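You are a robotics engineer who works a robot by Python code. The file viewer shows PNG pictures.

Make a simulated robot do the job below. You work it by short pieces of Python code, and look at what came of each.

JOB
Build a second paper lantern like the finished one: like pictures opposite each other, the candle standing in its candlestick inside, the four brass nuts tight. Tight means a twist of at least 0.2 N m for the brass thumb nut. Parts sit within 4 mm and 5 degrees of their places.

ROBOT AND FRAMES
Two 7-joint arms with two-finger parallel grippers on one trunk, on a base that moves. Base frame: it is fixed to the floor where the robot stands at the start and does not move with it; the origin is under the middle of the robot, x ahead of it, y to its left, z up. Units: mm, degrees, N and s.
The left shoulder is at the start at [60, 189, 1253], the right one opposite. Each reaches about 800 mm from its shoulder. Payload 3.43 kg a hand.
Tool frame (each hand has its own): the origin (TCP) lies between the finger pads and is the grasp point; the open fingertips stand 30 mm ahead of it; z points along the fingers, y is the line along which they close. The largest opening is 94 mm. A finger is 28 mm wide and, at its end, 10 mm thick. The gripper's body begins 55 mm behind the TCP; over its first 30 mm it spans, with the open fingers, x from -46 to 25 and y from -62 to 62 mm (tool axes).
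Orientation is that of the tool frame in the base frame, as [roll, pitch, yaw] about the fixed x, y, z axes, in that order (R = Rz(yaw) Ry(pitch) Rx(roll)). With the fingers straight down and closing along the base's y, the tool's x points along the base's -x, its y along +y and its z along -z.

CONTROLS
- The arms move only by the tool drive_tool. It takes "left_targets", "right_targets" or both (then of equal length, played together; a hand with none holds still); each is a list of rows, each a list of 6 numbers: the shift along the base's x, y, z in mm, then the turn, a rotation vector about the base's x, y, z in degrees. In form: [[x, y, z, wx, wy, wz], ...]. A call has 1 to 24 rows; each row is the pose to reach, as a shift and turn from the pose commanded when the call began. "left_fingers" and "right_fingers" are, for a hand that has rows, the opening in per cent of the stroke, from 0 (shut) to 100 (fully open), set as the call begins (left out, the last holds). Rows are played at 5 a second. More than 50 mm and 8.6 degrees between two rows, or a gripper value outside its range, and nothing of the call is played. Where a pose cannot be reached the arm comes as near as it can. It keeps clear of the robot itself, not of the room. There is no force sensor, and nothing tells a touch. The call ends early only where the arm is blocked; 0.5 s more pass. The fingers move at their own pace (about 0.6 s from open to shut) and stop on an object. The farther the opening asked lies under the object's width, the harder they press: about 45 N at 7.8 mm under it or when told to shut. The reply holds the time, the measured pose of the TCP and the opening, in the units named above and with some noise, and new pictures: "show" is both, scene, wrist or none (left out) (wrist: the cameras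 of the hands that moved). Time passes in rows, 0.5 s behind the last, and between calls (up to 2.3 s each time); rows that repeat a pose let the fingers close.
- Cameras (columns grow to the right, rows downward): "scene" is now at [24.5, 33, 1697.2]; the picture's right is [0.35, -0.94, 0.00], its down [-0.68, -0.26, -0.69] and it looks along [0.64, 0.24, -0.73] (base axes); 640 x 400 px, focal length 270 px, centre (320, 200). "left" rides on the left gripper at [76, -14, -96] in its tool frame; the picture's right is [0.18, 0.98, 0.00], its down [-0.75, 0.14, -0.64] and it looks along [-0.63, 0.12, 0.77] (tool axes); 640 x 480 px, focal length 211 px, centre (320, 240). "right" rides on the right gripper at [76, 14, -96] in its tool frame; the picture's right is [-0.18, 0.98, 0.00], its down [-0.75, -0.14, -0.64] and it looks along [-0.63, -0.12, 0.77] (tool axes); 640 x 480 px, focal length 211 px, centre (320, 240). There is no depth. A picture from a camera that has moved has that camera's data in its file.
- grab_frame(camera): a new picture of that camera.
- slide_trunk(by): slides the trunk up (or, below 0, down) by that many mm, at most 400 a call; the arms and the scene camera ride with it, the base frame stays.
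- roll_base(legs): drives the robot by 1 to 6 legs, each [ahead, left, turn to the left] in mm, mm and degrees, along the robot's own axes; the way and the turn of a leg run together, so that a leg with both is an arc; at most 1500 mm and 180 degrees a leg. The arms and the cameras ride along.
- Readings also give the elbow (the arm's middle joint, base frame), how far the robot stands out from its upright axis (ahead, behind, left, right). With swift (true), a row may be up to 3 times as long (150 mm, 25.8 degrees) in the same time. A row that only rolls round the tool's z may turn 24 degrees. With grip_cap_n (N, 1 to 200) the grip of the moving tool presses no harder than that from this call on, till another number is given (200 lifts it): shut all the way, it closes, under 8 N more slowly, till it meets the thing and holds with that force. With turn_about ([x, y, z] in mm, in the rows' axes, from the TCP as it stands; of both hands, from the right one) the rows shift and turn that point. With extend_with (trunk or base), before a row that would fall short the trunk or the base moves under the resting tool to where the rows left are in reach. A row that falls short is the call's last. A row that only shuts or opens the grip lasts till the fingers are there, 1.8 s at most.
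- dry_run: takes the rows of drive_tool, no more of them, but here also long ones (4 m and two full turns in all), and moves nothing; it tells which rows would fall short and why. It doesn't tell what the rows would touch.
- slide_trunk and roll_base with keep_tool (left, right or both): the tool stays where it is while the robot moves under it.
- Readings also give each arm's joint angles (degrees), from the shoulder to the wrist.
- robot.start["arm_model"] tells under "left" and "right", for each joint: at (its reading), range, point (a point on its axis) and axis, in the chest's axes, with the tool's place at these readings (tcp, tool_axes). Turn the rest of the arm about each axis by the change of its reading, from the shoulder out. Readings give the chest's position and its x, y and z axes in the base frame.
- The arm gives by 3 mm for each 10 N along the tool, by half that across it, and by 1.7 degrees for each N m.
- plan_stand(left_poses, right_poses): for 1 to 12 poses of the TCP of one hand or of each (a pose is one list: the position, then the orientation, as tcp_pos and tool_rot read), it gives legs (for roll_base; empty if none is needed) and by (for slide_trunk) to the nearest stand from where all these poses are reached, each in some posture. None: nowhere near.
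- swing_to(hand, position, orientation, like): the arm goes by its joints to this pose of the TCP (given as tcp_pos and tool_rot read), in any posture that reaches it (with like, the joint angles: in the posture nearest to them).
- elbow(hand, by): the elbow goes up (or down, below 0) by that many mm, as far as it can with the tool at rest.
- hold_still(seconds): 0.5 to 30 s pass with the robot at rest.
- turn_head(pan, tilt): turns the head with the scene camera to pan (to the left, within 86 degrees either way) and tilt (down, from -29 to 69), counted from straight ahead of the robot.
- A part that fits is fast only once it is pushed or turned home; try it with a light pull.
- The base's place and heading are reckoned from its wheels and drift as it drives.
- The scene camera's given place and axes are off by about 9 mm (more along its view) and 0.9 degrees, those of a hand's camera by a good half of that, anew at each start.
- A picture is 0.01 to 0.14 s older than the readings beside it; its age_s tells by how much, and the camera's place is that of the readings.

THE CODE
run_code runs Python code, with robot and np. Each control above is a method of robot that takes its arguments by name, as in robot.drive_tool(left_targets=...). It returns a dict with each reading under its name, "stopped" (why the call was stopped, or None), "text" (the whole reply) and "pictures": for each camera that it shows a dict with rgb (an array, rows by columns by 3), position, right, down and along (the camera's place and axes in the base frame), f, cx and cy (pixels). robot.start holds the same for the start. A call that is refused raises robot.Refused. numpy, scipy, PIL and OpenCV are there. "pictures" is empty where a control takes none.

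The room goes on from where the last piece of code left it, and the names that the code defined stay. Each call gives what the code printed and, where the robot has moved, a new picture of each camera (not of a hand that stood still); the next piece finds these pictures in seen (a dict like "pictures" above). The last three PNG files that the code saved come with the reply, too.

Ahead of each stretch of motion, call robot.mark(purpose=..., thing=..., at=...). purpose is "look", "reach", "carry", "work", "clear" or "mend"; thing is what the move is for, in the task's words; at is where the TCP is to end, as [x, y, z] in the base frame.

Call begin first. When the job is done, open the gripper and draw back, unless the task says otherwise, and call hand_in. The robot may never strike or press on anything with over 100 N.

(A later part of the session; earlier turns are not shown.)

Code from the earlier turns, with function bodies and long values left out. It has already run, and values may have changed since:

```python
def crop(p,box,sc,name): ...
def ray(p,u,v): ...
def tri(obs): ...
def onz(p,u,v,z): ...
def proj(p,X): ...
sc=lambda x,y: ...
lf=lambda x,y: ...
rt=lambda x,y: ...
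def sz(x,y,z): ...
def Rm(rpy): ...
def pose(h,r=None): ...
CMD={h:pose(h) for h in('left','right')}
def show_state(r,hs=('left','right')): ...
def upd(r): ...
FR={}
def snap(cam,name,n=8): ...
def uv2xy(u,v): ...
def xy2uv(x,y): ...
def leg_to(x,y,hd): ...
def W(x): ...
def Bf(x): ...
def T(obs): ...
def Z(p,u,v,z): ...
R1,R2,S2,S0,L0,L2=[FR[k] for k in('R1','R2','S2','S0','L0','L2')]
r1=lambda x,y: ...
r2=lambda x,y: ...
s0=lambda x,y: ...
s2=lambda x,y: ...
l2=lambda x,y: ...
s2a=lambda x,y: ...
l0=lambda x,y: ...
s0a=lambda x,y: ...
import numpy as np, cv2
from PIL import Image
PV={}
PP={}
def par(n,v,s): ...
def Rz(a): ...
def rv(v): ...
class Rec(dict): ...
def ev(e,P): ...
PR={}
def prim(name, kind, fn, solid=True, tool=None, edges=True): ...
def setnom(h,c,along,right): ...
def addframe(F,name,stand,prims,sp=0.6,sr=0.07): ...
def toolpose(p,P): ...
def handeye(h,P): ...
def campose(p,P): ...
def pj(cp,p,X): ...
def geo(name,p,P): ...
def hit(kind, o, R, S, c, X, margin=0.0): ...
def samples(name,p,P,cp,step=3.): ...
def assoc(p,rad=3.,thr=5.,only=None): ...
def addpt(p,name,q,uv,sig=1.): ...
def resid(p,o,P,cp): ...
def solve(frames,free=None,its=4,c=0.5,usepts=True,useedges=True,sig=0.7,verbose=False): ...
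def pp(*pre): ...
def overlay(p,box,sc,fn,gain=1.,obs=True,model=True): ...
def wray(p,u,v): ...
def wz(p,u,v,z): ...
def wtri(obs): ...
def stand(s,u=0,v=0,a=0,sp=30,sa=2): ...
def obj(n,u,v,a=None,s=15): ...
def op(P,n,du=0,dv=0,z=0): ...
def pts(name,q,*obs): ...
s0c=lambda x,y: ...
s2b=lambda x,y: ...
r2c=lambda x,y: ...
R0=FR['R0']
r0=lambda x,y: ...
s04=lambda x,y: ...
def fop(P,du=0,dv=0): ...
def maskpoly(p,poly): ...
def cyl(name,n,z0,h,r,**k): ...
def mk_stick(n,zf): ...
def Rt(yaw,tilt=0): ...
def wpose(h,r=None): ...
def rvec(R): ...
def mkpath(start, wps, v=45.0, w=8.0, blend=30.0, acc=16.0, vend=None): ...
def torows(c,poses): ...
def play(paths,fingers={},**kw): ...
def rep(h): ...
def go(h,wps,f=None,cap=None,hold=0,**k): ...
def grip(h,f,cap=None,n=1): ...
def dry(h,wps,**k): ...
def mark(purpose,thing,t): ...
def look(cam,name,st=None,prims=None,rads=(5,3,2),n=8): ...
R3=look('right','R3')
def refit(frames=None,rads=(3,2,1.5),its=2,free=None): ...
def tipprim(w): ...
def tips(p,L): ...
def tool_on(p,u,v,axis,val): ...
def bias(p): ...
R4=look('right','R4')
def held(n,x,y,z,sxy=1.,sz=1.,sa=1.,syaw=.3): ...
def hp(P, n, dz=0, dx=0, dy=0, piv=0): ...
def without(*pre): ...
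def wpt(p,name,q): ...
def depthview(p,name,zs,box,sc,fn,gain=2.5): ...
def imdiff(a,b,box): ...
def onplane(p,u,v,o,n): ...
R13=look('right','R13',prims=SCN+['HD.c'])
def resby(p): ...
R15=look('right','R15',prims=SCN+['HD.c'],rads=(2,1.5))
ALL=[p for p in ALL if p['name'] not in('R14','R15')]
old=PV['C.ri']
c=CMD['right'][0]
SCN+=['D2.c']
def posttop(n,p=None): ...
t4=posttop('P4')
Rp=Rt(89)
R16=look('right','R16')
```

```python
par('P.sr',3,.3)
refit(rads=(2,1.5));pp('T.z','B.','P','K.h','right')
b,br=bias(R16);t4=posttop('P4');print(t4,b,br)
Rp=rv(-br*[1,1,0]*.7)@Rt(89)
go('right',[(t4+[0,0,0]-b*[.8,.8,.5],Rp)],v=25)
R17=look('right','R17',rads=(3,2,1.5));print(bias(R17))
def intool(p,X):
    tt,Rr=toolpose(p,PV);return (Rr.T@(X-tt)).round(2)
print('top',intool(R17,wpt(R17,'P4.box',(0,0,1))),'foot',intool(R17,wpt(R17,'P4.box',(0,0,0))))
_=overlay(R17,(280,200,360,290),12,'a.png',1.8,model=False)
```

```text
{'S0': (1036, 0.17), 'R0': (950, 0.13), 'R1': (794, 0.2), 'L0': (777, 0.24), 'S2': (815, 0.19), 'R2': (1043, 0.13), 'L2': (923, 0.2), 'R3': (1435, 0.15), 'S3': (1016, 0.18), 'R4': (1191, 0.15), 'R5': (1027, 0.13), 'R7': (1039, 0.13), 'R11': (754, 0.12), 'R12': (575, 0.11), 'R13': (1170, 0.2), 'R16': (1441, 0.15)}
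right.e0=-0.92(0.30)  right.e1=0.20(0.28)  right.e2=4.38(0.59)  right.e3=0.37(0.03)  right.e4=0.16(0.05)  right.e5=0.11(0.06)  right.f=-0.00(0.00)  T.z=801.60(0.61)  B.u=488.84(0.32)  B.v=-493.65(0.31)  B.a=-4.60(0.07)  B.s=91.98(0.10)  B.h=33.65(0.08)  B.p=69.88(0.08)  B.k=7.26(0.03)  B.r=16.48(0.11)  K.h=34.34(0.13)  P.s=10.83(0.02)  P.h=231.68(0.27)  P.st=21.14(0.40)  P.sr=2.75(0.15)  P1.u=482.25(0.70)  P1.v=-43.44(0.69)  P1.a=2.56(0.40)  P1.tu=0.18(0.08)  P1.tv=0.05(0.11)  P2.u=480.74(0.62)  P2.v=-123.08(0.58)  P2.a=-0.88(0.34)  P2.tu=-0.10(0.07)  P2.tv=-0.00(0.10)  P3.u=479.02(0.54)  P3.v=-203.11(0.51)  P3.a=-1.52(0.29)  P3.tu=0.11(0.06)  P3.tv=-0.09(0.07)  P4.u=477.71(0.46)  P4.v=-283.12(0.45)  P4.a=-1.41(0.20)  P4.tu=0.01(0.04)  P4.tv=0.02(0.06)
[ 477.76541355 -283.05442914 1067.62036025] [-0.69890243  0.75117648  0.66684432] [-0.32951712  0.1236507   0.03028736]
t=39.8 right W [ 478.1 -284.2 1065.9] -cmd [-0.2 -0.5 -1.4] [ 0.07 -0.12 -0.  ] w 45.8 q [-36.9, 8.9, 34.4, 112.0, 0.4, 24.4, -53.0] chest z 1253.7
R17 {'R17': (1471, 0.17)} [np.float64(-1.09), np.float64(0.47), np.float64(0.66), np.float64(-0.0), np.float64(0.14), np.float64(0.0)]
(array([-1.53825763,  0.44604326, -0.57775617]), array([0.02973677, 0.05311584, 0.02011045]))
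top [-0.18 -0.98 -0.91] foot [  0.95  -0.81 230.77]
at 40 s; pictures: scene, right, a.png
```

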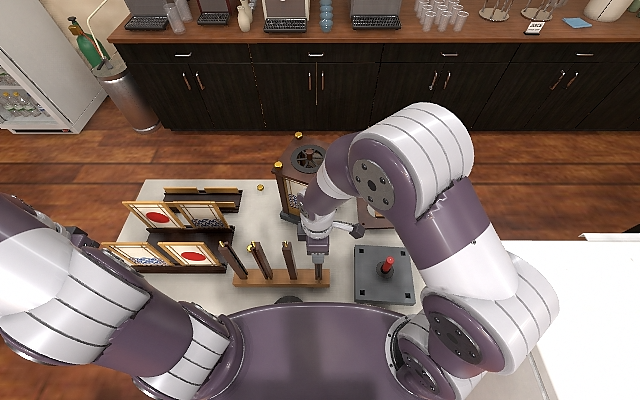

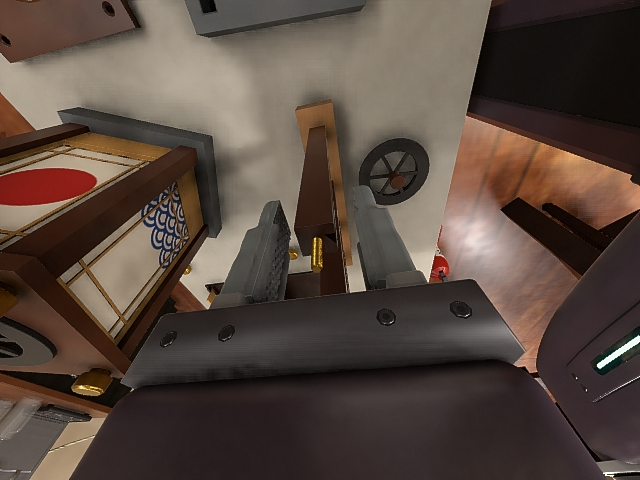

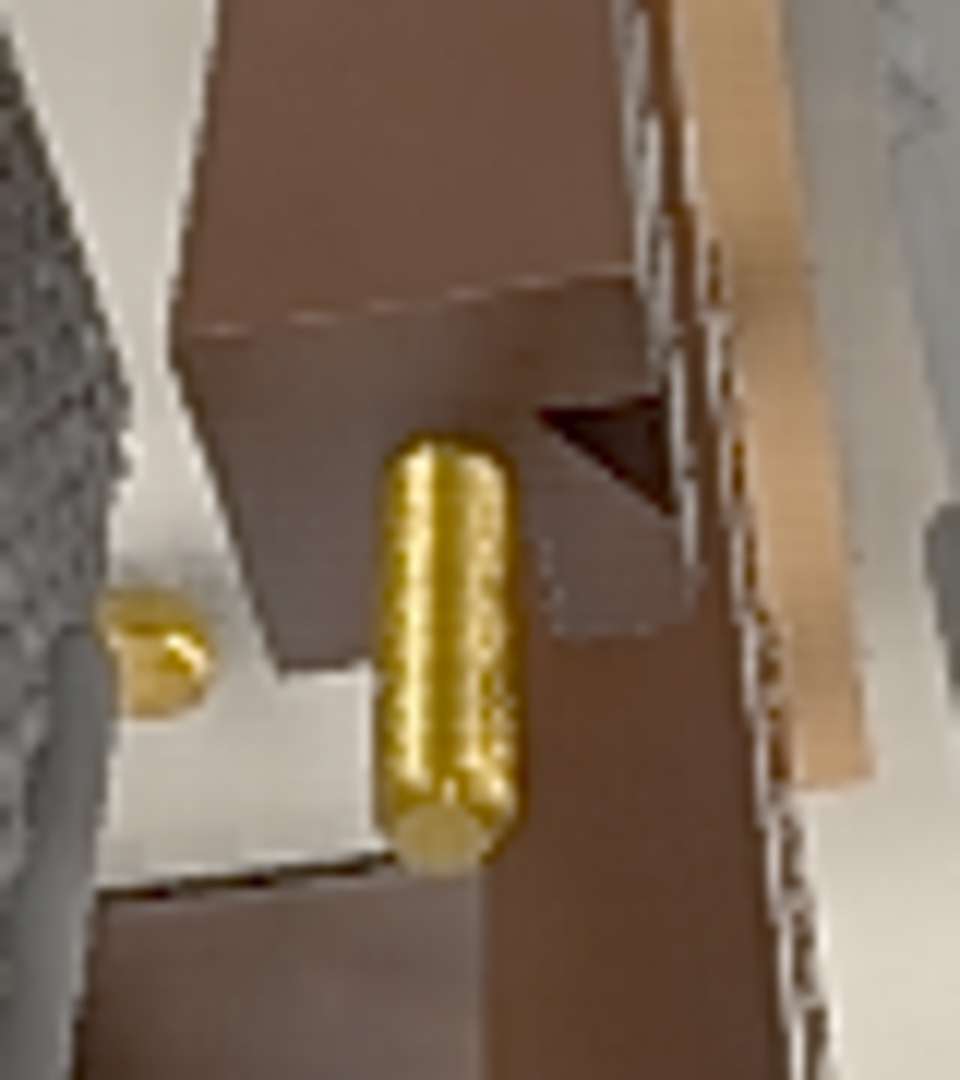

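```python
grip('right',0,cap=200)
def heldpost(n,top,foot):
    held(n,top[0],0,foot[2],sxy=1,sz=.35,sa=.5,syaw=.3);PV[n+'.ry']=np.degrees((foot[0]-top[0])/231.7);PP[n+'.ry']=(PV[n+'.ry'],.5)
    prim(n+'.box','box',lambda P:(*hp(P,n),(P['P.s'],P['P.s'],P['P.h'])),tool=1)
    prim(n+'.stud','cyl',lambda P:(*hp(P,n,P['P.h']),(P['P.sr'],P['P.sr'],P['P.st'])),tool=1,edges='nobot');PR[n+'.stud']['wt']=.3
    return [n+'.box',n+'.stud']
HP=heldpost('H4',intool(R17,wpt(R17,'P4.box',(0,0,1))),intool(R17,wpt(R17,'P4.box',(0,0,0))))
SCN=without('P4.');c=CMD['right'][0];Rg=CMD['right'][1]
def sock(k): return wpt(R13,'B.s'+k,(0,0,1))
Rp=Rt(90+PV['B.a'])@rv([0,-PV['H4.ry'],0]);tp=sock('FR')+[0,0,34]-Rp@np.array([0.95,0,230.8])
mark('carry','post',tp-[0,0,34])
go('right',[(c+[0,0,30],Rg,12),(c+[0,0,56],Rg,25),(np.r_[562,-470,tp[2]+22],Rp),(tp+[0,0,20],Rp),(tp,Rp,12)],blend=18)
R18=look('right','R18',prims=SCN+HP);print(bias(R18))
refit([R18],free=lambda n:n.startswith(('H4.','R18.')),rads=(3,2,1.5));pp('H4')
def posterr(p,n,k):
    o,R,S=geo(n+'.box',p,PV);ax=R[:,2];yaw=(np.degrees(np.arctan2(R[1,0],R[0,0]))-PV['B.a']+45)%90-45
    e=o-ax*25-sock(k);print('tenon tip - socket',e.round(2),'shoulder z',round(o[2]-sock(k)[2],2),'lean(u,v) deg',np.degrees(ax[:2]).round(2),'yaw',round(yaw,2));return e,ax,yaw
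e=posterr(R18,'H4','FR')
_=overlay(R18,(250,90,390,290),6,'a.png',1.6)
S4=snap('scene','S4');crop(S4,(370,200,450,290),10,'b.png')
```

```text
t=40.8 right W [ 477.7 -283.8 1066.2] -cmd [-0.6 -0.2 -1.1] [-0.03 -0.12 -0.  ] w 25.3 q [-37.0, 8.9, 34.3, 111.9, 0.2, 24.5, -52.6] chest z 1253.7
t=44.1 right W [ 552.4 -570.8 1099.1] -cmd [-0.5 -1.7 -1. ] [ 0.11 -0.11 -0.2 ] w 25.3 q [17.8, 10.5, 29.4, 106.2, 0.9, 33.8, -104.3] chest z 1252.7
R18 {'R18': (956, 0.29)} [np.float64(0.27), np.float64(0.64), np.float64(-0.13), np.float64(0.06), np.float64(0.07), np.float64(0.07)]
(array([-0.02502118, -0.7330968 , -0.390016  ]), array([ 0.20053348, -0.01909604, -0.12230167]))
{'R18': (928, 0.23)}
H4.x=-0.12(0.32)  H4.y=-0.29(0.13)  H4.z=230.80(0.31)  H4.rx=0.07(0.08)  H4.ry=0.26(0.13)  H4.rz=-0.08(0.27)
tenon tip - socket [0.66 0.12 8.61] shoulder z 33.61 lean(u,v) deg [-0.09 -0.21] yaw -0.04
at 44 s; pictures: scene, right, a.png, b.png
```

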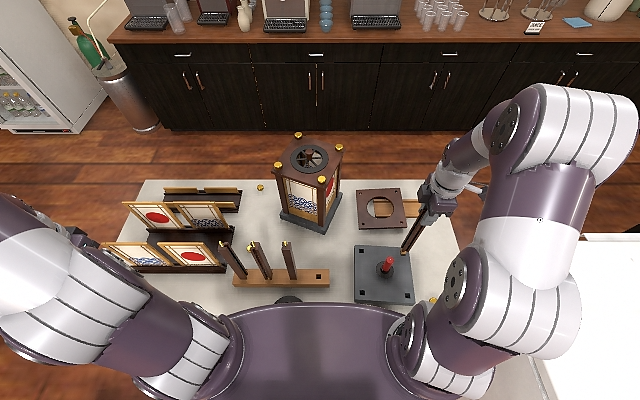

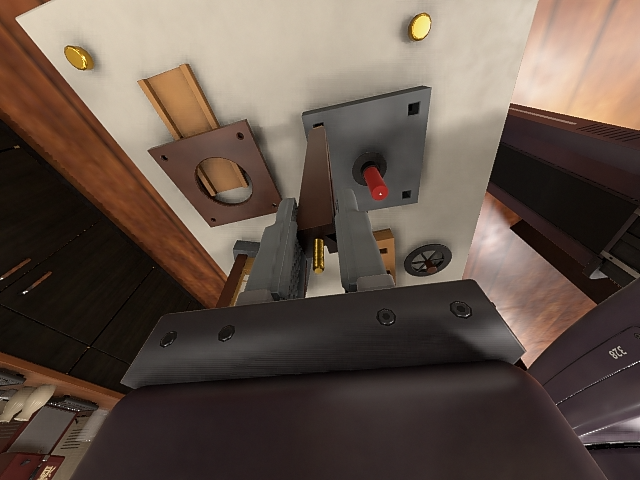

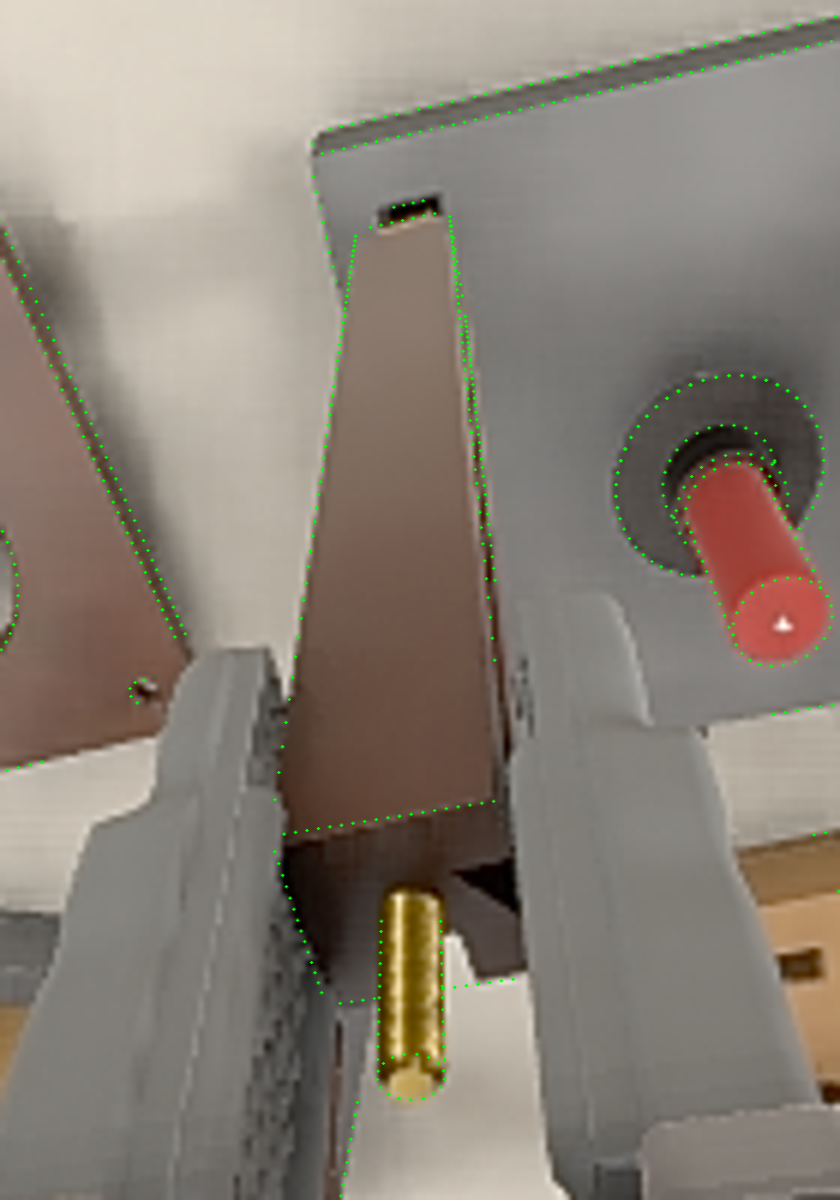

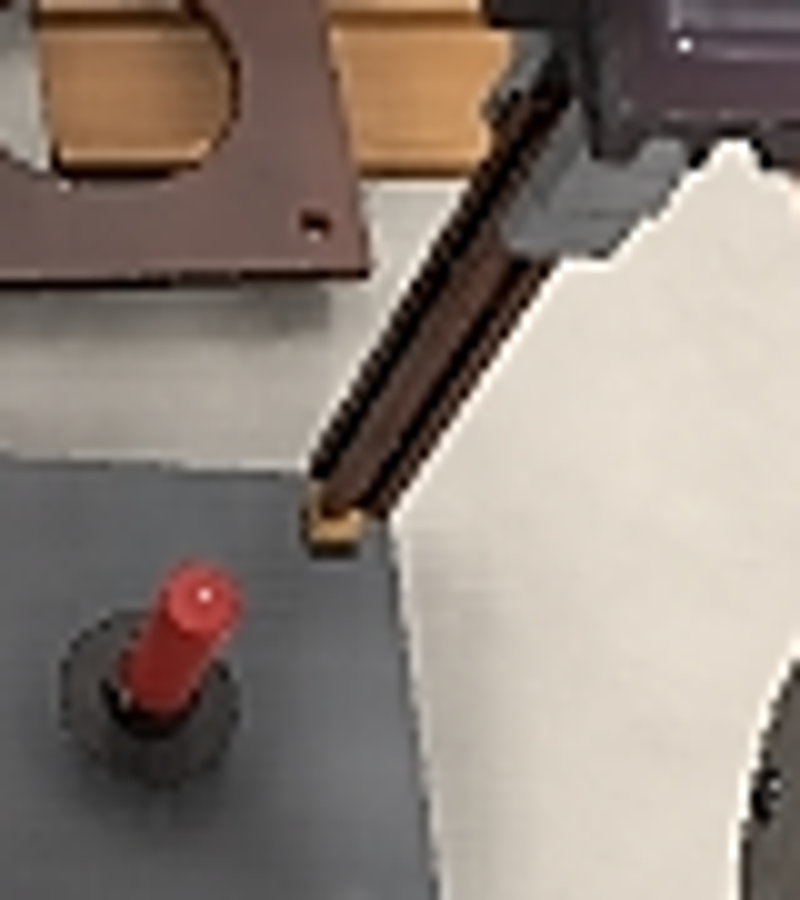

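```python
a=overlay(R17,(290,205,350,285),10,None,1.8);b_=overlay(R18,(290,205,350,285),10,None,1.8)
Image.fromarray(np.hstack([a,b_])).save('a.png')
a=overlay(R18,(300,110,340,145),18,None,1.6,model=False);b_=overlay(R18,(300,110,340,145),18,None,1.6)
Image.fromarray(np.hstack([a,b_])).save('b.png');resby(R18)
```

```text
R18 {'B.box': (144, 0.09), 'B.sNL': (8, 0.23), 'B.sNR': (12, 0.33), 'F.box': (160, 0.08), 'F.hole': (57, 0.52), 'F.sFL': (10, 0.26), 'F.sNR': (10, 0.22), 'F.sFR': (10, 0.88), 'K.box': (8, 0.18), 'M.box': (19, 0.13), 'M.pFR': (13, 0.15), 'T.box': (116, 0.69), 'N1.c': (27, 0.58), 'N2.c': (32, 0.47), 'V.ring': (37, 0.17), 'V.in': (12, 0.38), 'C2.stem': (9, 0.1), 'C2.dish': (42, 0.48), 'C2.cup': (9, 0.96), 'C2.in': (7, 0.53), 'D2.c': (31, 0.43), 'H4.box': (115, 0.22), 'H4.stud': (27, 0.26)}
at 44 s; pictures: a.png, b.png
```

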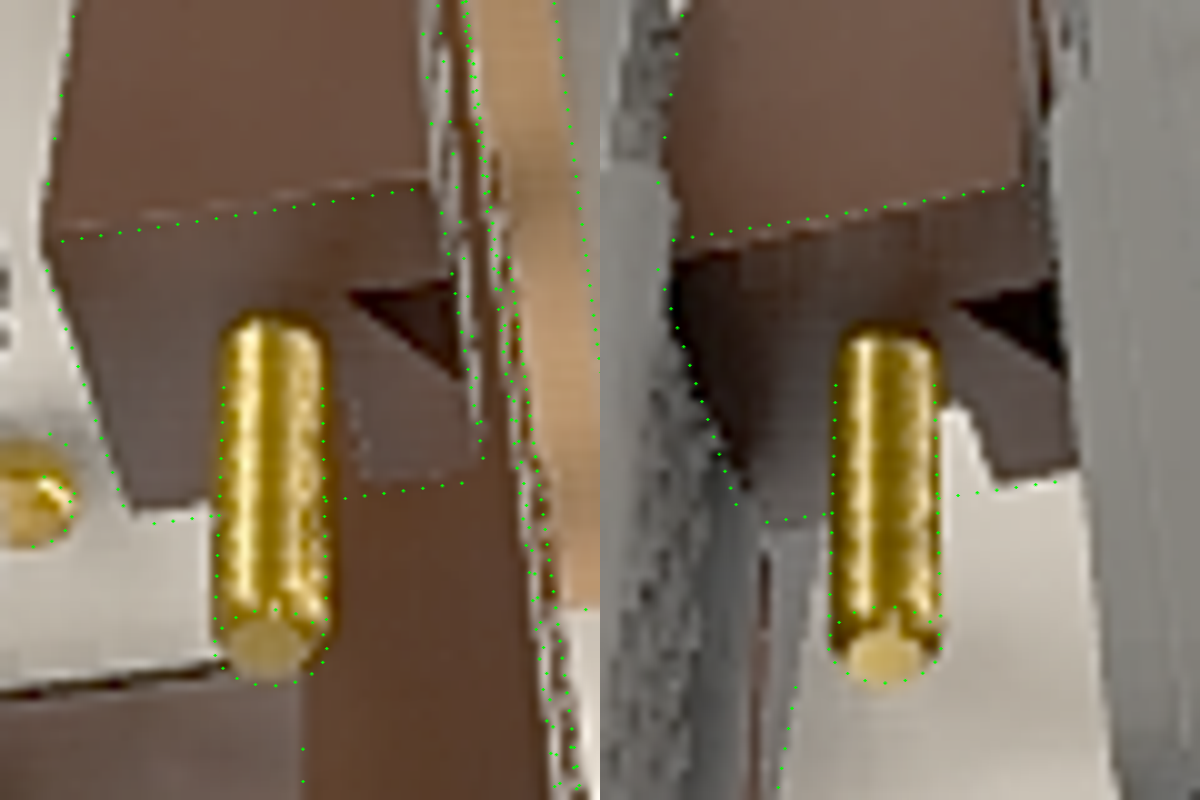

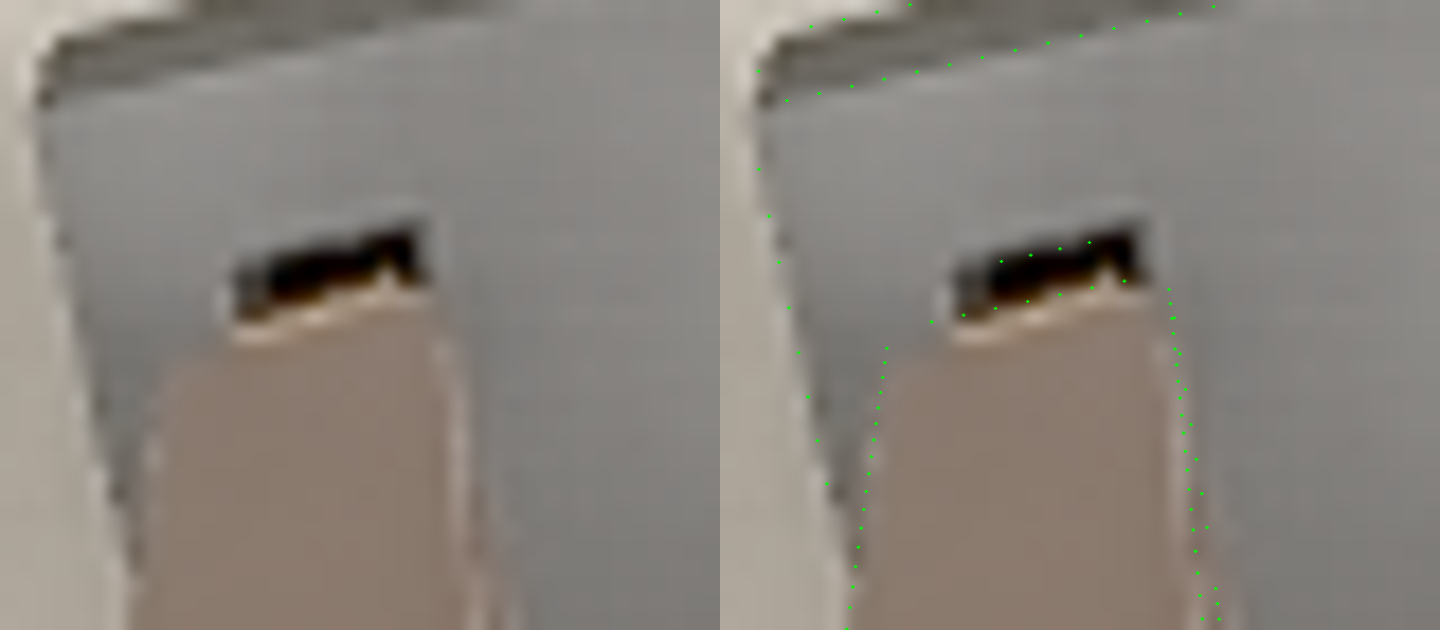

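```python
def rectify(p,o,R,half,sc,gain=1.8,grid=None):
    # view of the plane through o (axes R[:,0],R[:,1]); picture right = +y, up = +x ... seen from above
    g=(np.arange(2*half*sc)+.5)/sc-half;A,B=np.meshgrid(g,g)
    X=o+(-B)[...,None]*R[:,0]+(-A)[...,None]*R[:,1];uv,_=pj(campose(p,PV),p,X.reshape(-1,3));uv=uv.reshape(A.shape+(2,)).astype(np.float32)-.5
    im=cv2.remap(p['img'],uv[...,0],uv[...,1],cv2.INTER_CUBIC);im=np.clip(255*(np.clip(im/255,0,1))**(1/gain),0,255).astype(np.uint8)
    for x in grid or []:
        for t in np.arange(-half,half,1.):
            for a,b in((x,t),(t,x)): cv2.circle(im,(int((half+a)*sc),int((half+b)*sc)),1,(0,255,0),-1)
    return im
o,R,S=geo('P4.box',R17,PV);a=rectify(R17,o+R[:,2]*S[2],R@Rz(-90),16,22,2.2,[-10.8,10.8])
o,R,S=geo('H4.box',R18,PV);b_=rectify(R18,o+R[:,2]*S[2],R,16,22,2.2,[-10.8,10.8])
Image.fromarray(np.hstack([a,b_])).save('a.png')
```

```text
at 44 s; pictures: a.png
```

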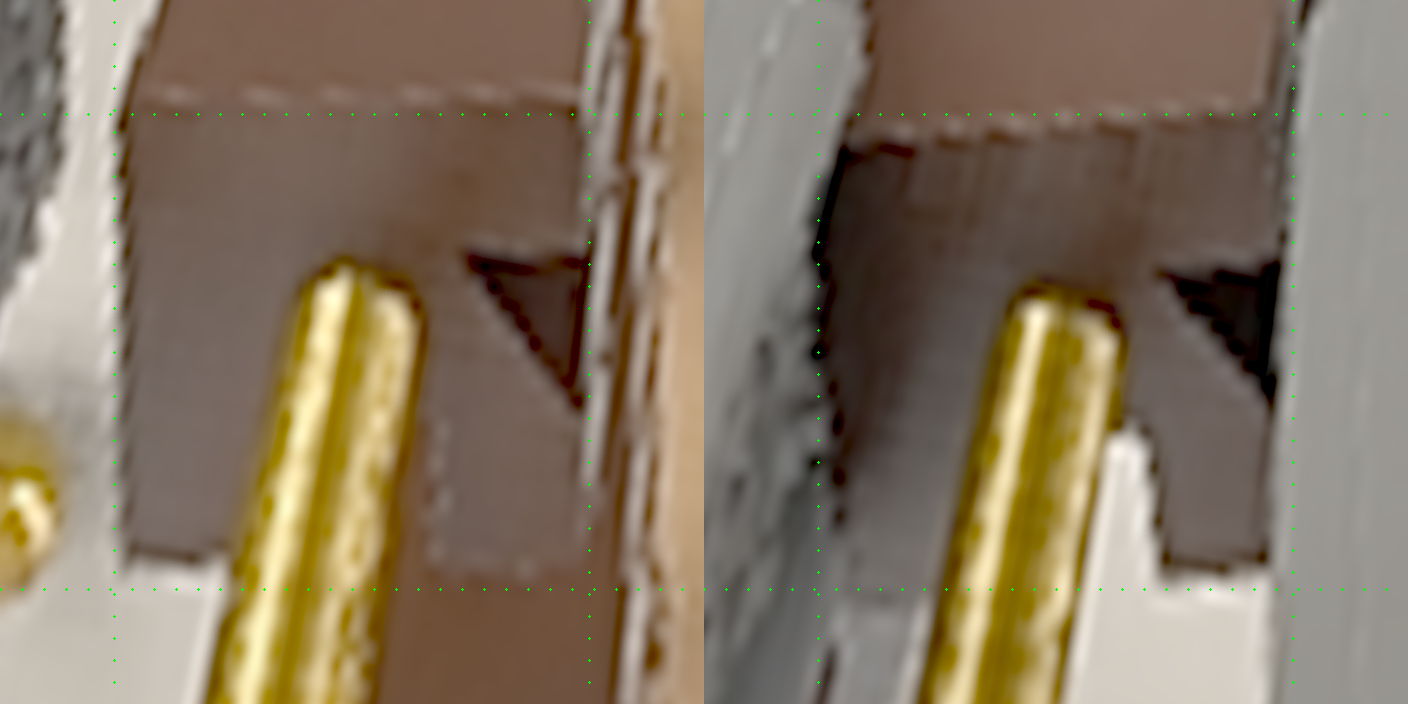

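```python
par('P.s',10.6,.1);PV['P.h']=230.9
par('H4.rz',-5,2);par('H4.x',-.2,1.5);par('H4.z',231,1)
refit([R18],free=lambda n:n.startswith(('H4.','R18.')),rads=(2,1.5,1.2));pp('H4')
e=posterr(R18,'H4','FR')
o,R,S=geo('H4.box',R18,PV);a=rectify(R18,o+R[:,2]*S[2],R,16,22,2.2,[-10.6,10.6]);b_=rectify(R18,o,R,16,22,1.5,[-10.6,10.6])
Image.fromarray(np.hstack([a,b_])).save('a.png')
```

```text
{'R18': (880, 0.2)}
H4.x=-0.98(0.50)  H4.y=-0.47(0.17)  H4.z=230.65(0.59)  H4.rx=0.08(0.09)  H4.ry=0.47(0.15)  H4.rz=-3.90(0.69)
tenon tip - socket [0.96 0.05 8.75] shoulder z 33.75 lean(u,v) deg [-0.11 -0.01] yaw 3.77
at 44 s; pictures: a.png
```

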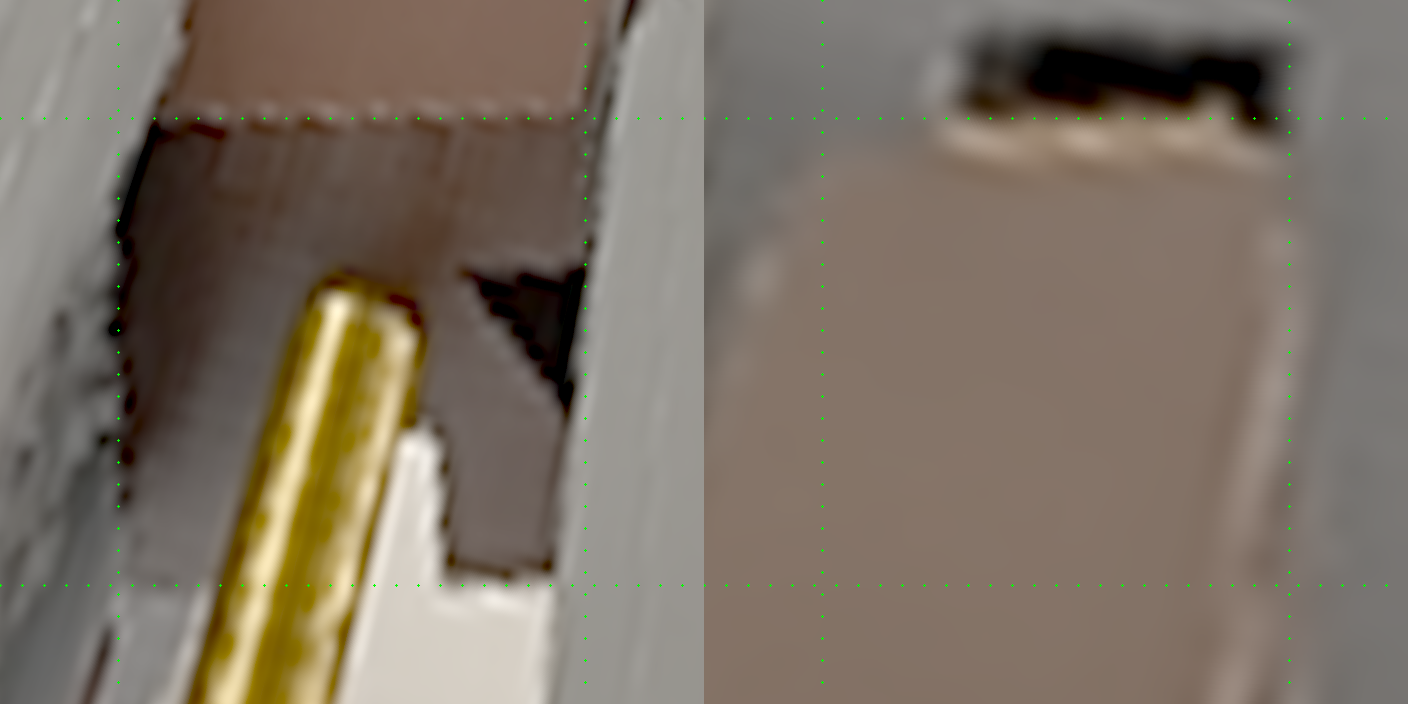

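```python
prim('H4.ten','box',lambda P:(*hp(P,'H4',-P['P.tl']),(P['P.ts'],P['P.ts'],P['P.tl'])),tool=1);par('P.tl',24,0);par('P.ts',7,0)
HP=['H4.box','H4.stud','H4.ten']
c,Rc=CMD['right'];Rp=Rz(-4.3)@Rc
go('right',[(c+[-.9,-1.3,-7],Rp,3)],acc=4)
PV['H4.ry']=0.12;PP['H4.ry']=(.12,.3)
R19=look('right','R19',prims=SCN+HP,rads=(2,1.5));print(bias(R19))
def footview(p,n,k,fn,z=0):
    o,R,S=geo(n+'.box',p,PV);a=rectify(p,o,R,18,18,1.5);b_=a.copy();cp=campose(p,PV)
    def draw(name,col,zq):
        oo,RR,SS=geo(name,p,PV)
        for A,B in(((1,1),(1,-1)),((1,-1),(-1,-1)),((-1,-1),(-1,1)),((-1,1),(1,1))):
            for t in np.linspace(0,1,9):
                X=oo+RR@(np.r_[np.array(A)*(1-t)+np.array(B)*t,zq]*SS);d=X-cp[0];Y=R.T@(cp[0]+d*((o-cp[0])@R[:,2])/(d@R[:,2])-o)
                cv2.circle(b_,(int((18-Y[1])*18),int((18-Y[0])*18)),2,col,-1)
    draw(n+'.box',(0,255,0),0);draw(n+'.ten',(255,255,0),0);draw('B.s'+k,(255,0,0),1)
    Image.fromarray(np.hstack([a,b_])).save(fn)
e=posterr(R19,'H4','FR');footview(R19,'H4','FR','a.png')
S5=snap('scene','S5');crop(S5,(385,232,425,272),20,'b.png')
```

```text
t=44.9 right W [ 552.  -570.8 1092.5] -cmd [ 0.1 -0.5 -0.6] [0.04 0.1  0.3 ] w 25.3 q [17.9, 11.2, 29.9, 106.1, 0.6, 32.9, -100.3] chest z 1252.7
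R19 {'R19': (939, 0.23)} [np.float64(0.58), np.float64(0.11), np.float64(-0.07), np.float64(0.03), np.float64(0.06), np.float64(-0.06)]
(array([-0.34056176,  0.04184402,  0.30867901]), array([0.07247503, 0.17669291, 0.23642896]))
tenon tip - socket [-0.94  0.44  2.47] shoulder z 27.47 lean(u,v) deg [ 0.07 -0.22] yaw -0.17
at 45 s; pictures: scene, right, a.png, b.png
```

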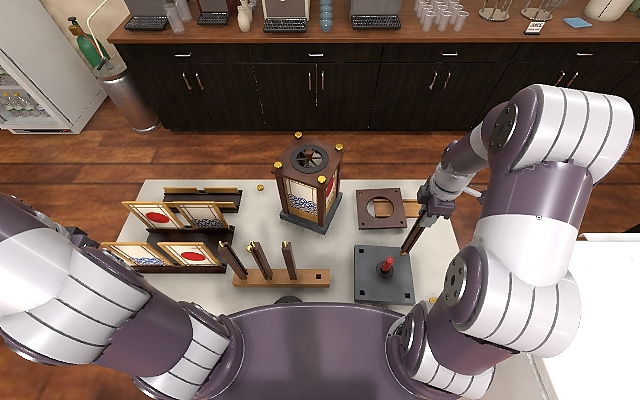

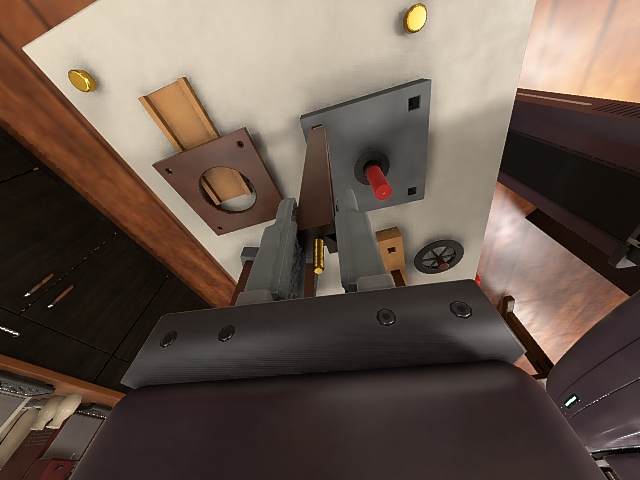

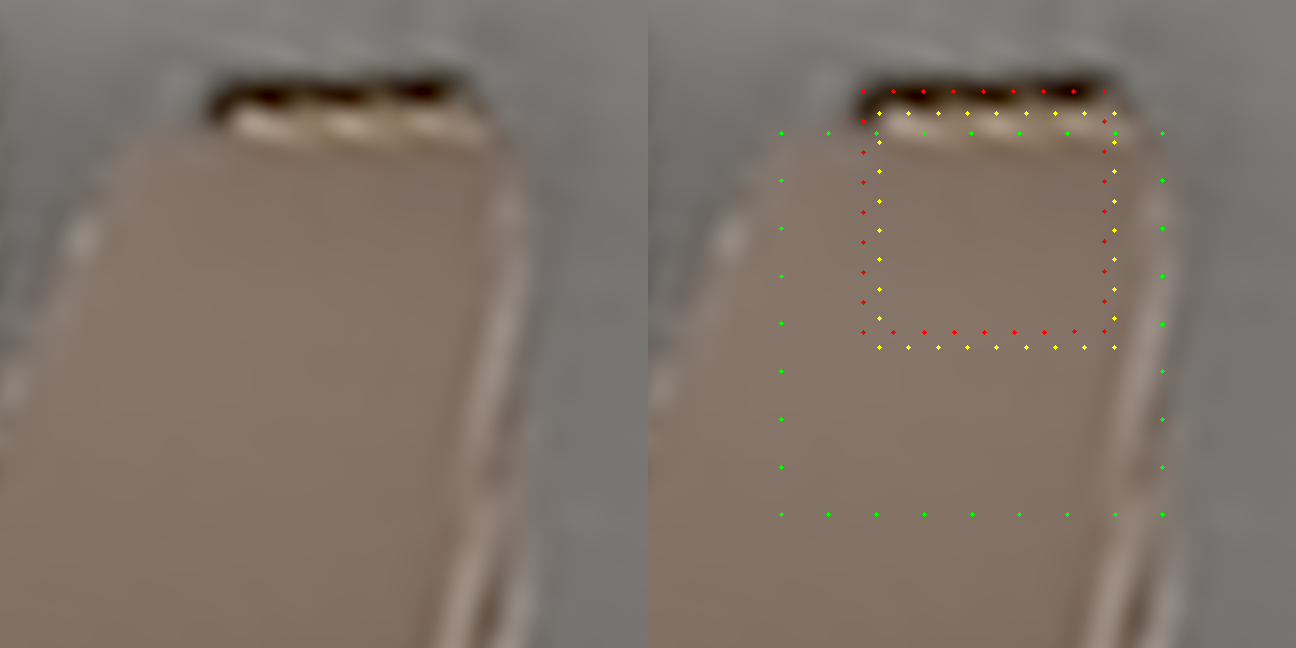

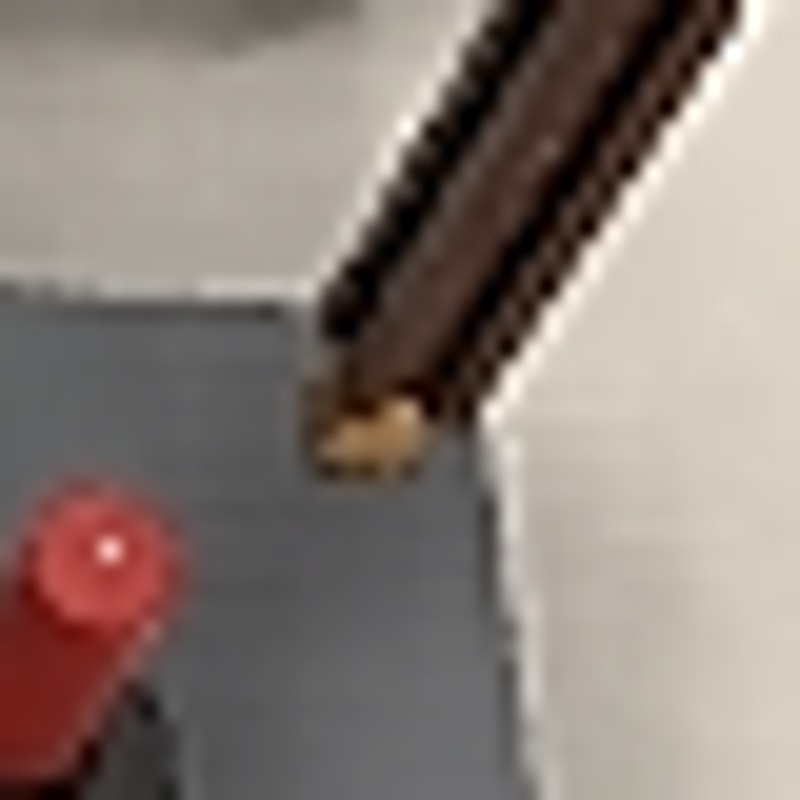

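```python
c=CMD['right'][0]+[.7,-.3,0]
go('right',[(c+[0,0,-1],Rp,2),(c+[0,0,-7],Rp,2.5),(c+[0,0,-20],Rp,5)],blend=1,acc=4)
def postcheck(name,n,k,fit=True):
    p=look('right',name,prims=SCN+HP,rads=(2,1.5));print('bias',*[x.round(2) for x in bias(p)]);ALL.remove(p)
    if fit:
        for q,s in dict(x=1,y=1,z=2,rx=.3,ry=.3,rz=2).items(): PP[n+'.'+q]=(PV[n+'.'+q],s)
        refit([p],free=lambda m:m.startswith(n+'.'),rads=(2,1.5));pp(n+'.')
    posterr(p,n,k);return p
PR['H4.ten']['edges']=False
R20=postcheck('R20','H4','FR')
a=overlay(R19,(290,205,350,285),8,None,1.8,model=False);b_=overlay(R20,(290,205,350,285),8,None,1.8,model=False)
Image.fromarray(np.hstack([a,b_])).save('a.png')
```

```text
t=46.6 right W [ 552.5 -570.8 1073.8] -cmd [-0.2 -0.2  0.7] [-0.06  0.11  0.4 ] w 25.3 q [17.8, 13.5, 31.5, 105.4, 0.5, 29.7, -100.2] chest z 1252.7
R20 {'R20': (937, 0.23)} [np.float64(0.25), np.float64(-0.01), np.float64(-0.47), np.float64(0.03), np.float64(0.06), np.float64(-0.06)]
bias [0.12 0.44 0.49] [-0.03  0.2   0.3 ]
Traceback (most recent call last):
  File "code41", line 11, in <module>
    R20=postcheck('R20','H4','FR')
  File "code41", line 5, in postcheck
    p=look('right',name,prims=SCN+HP,rads=(2,1.5));print('bias',*[x.round(2) for x in bias(p)]);ALL.remove(p)
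                                                                                                ~~~~~~~~~~^^^
ValueError: The truth value of an array with more than one element is ambiguous. Use a.any() or a.all()
at 47 s; pictures: scene, right
```

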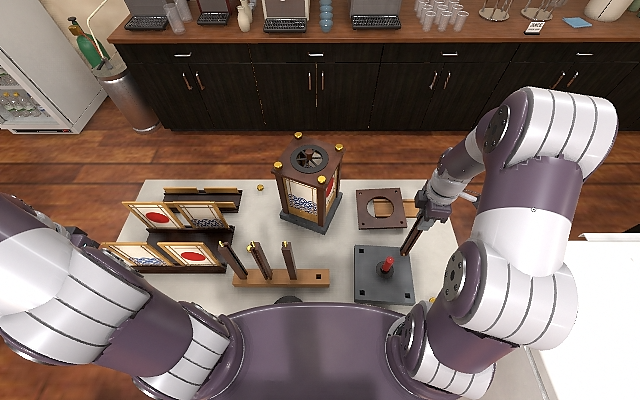

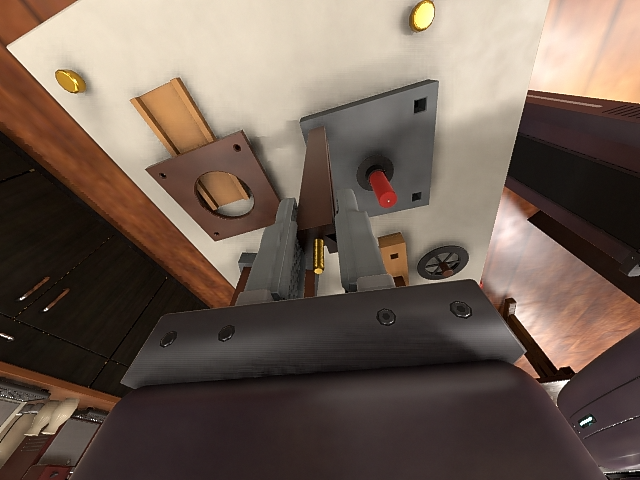

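```python
def drop(*names):
    ALL[:]=[p for p in ALL if p['name'] not in names]
def postcheck(name,n,k,fit=True):
    p=look('right',name,prims=SCN+HP,rads=(2,1.5));print('bias',*[x.round(2) for x in bias(p)]);drop(name)
    if fit:
        for q,s in dict(x=1,y=1,z=2,rx=.3,ry=.3,rz=2).items(): PP[n+'.'+q]=(PV[n+'.'+q],s)
        refit([p],free=lambda m:m.startswith(n+'.'),rads=(2,1.5));pp(n+'.')
    posterr(p,n,k);return p
R20=FR['R20'];drop('R20');e=posterr(R20,'H4','FR')
mark('work','post',CMD['right'][0]-[0,0,8])
go('right',[(CMD['right'][0]+[0,0,-14],Rp,3.5)],acc=4)
R21=postcheck('R21','H4','FR')
def cmp2(ps,box=(290,205,350,285),sc=8,fn='a.png',g=1.8): Image.fromarray(np.hstack([overlay(p,box,sc,None,g,model=False) for p in ps])).save(fn)
cmp2([R20,R21]);print(imdiff(R20,R21,(305,225,333,280)))
```

```text
tenon tip - socket [  0.12   0.06 -17.36] shoulder z 7.64 lean(u,v) deg [ 0.09 -0.11] yaw -0.1
t=47.8 right W [ 553.  -570.1 1065.8] -cmd [0.3 0.6 6.7] [ 0.09 -0.22  0.29] w 25.3 q [18.0, 14.6, 32.0, 104.9, 1.1, 28.4, -101.0] chest z 1255.7
R21 {'R21': (912, 0.25)} [np.float64(-0.39), np.float64(-0.24), np.float64(0.37), np.float64(0.05), np.float64(0.05), np.float64(0.04)]
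bias [0.42 0.53 7.98] [ 0.1  -0.16  0.34]
{'R21': (917, 0.21)}
H4.x=-0.61(0.52)  H4.y=-0.32(0.18)  H4.z=230.03(0.62)  H4.rx=-0.15(0.09)  H4.ry=0.32(0.17)  H4.rz=-3.88(0.76)
tenon tip - socket [  0.65  -0.36 -23.25] shoulder z 1.75 lean(u,v) deg [-0.01 -0.07] yaw -0.08
((0.007718111920590687, 0.22113837978312034), 1.0223022951020135)
at 48 s; pictures: scene, right, a.png
```

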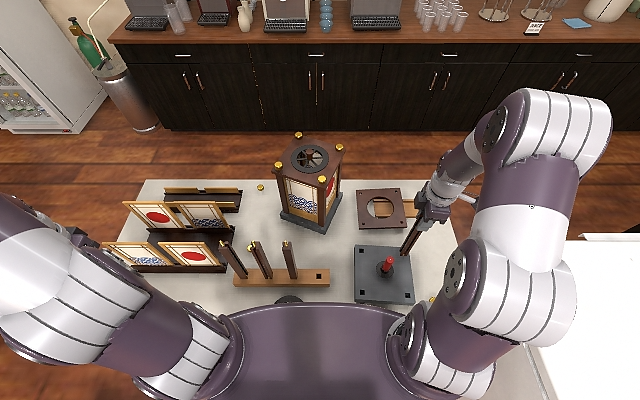

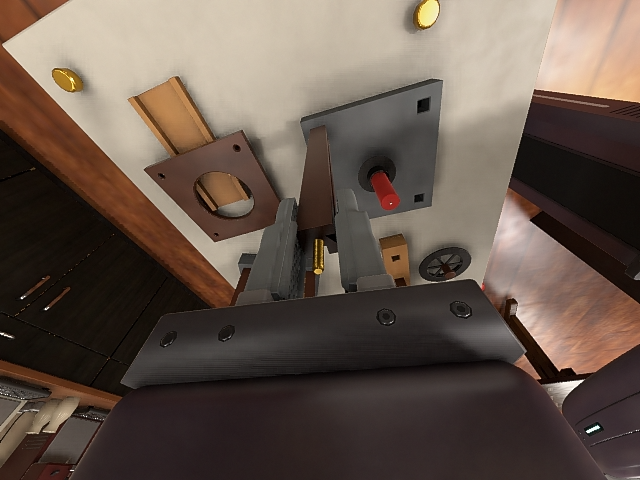

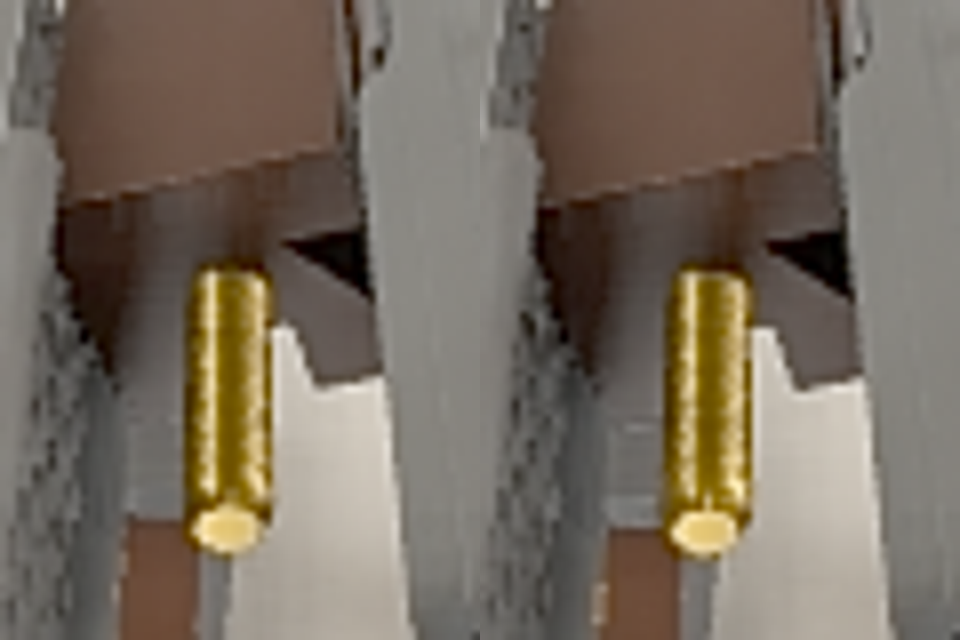

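```python
go('right',[(CMD['right'][0]+[0,0,11],Rp,4)],acc=5)
R22=postcheck('R22','H4','FR');print(imdiff(R21,R22,(305,225,333,280)))
```

```text
t=48.7 right W [ 554.  -571.6 1068.8] -cmd [ 1.3 -0.9 -1.3] [-0.18  0.03  0.3 ] w 25.3 q [17.7, 13.9, 31.7, 105.3, 0.5, 29.2, -100.1] chest z 1254.4
R22 {'R22': (920, 0.21)} [np.float64(0.32), np.float64(0.61), np.float64(0.4), np.float64(0.11), np.float64(0.05), np.float64(-0.03)]
bias [0.58 0.73 0.36] [-0.07  0.11  0.28]
{'R22': (921, 0.2)}
H4.x=-0.77(0.51)  H4.y=-0.43(0.18)  H4.z=230.18(0.61)  H4.rx=-0.05(0.09)  H4.ry=0.30(0.17)  H4.rz=-3.76(0.72)
tenon tip - socket [  0.23  -0.74 -20.02] shoulder z 4.98 lean(u,v) deg [0.15 0.09] yaw -0.25
((0.0837440543532928, -0.028386338418954438), 0.9726750792397393)
at 49 s; pictures: scene, right
```

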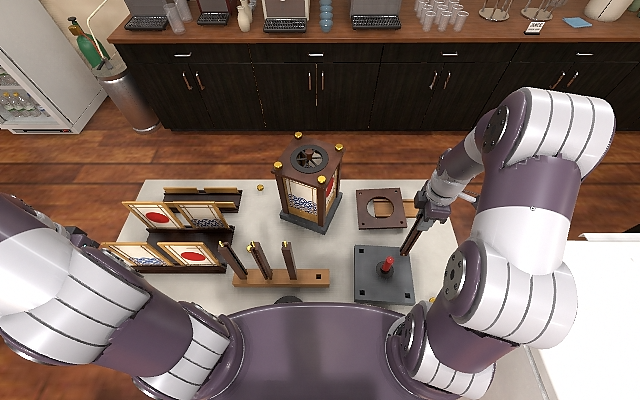

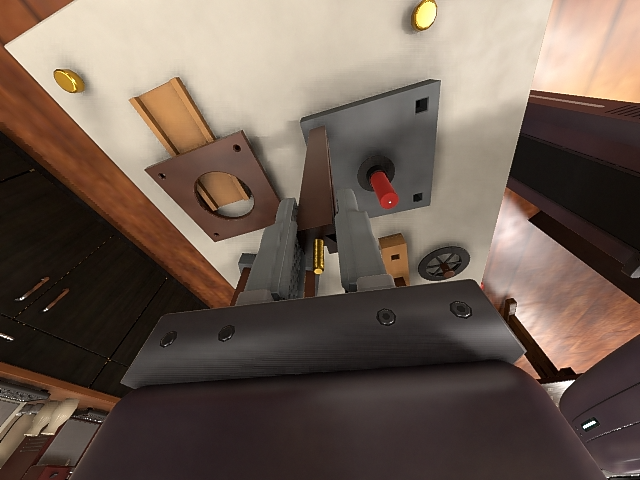

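```python
go('right',[(CMD['right'][0]+[0,0,-17.5],Rp,4)],acc=4,hold=1)
R23=postcheck('R23','H4','FR');print(imdiff(R22,R23,(305,225,333,280)));cmp2([R21,R22,R23],sc=7)
```

```text
t=50.0 right W [ 552.5 -570.6 1061. ] -cmd [-0.1  0.   8.4] [ 0.29 -0.25  0.09] w 25.4 q [18.2, 15.2, 32.4, 104.6, 1.7, 27.7, -101.5] chest z 1254.1
R23 {'R23': (890, 0.2)} [np.float64(-0.01), np.float64(-0.35), np.float64(0.07), np.float64(0.05), np.float64(0.07), np.float64(0.05)]
bias [-0.21  0.44  9.03] [ 0.38 -0.17  0.17]
{'R23': (889, 0.2)}
H4.x=-0.70(0.61)  H4.y=-0.33(0.19)  H4.z=229.97(0.74)  H4.rx=-0.05(0.10)  H4.ry=0.36(0.26)  H4.rz=-3.77(0.79)
tenon tip - socket [  0.55   0.64 -28.62] shoulder z -3.62 lean(u,v) deg [-0.12 -0.3 ] yaw -0.36
((0.416385333957507, 7.178499712379935), 0.6088248183992174)
at 50 s; pictures: scene, right, a.png
```

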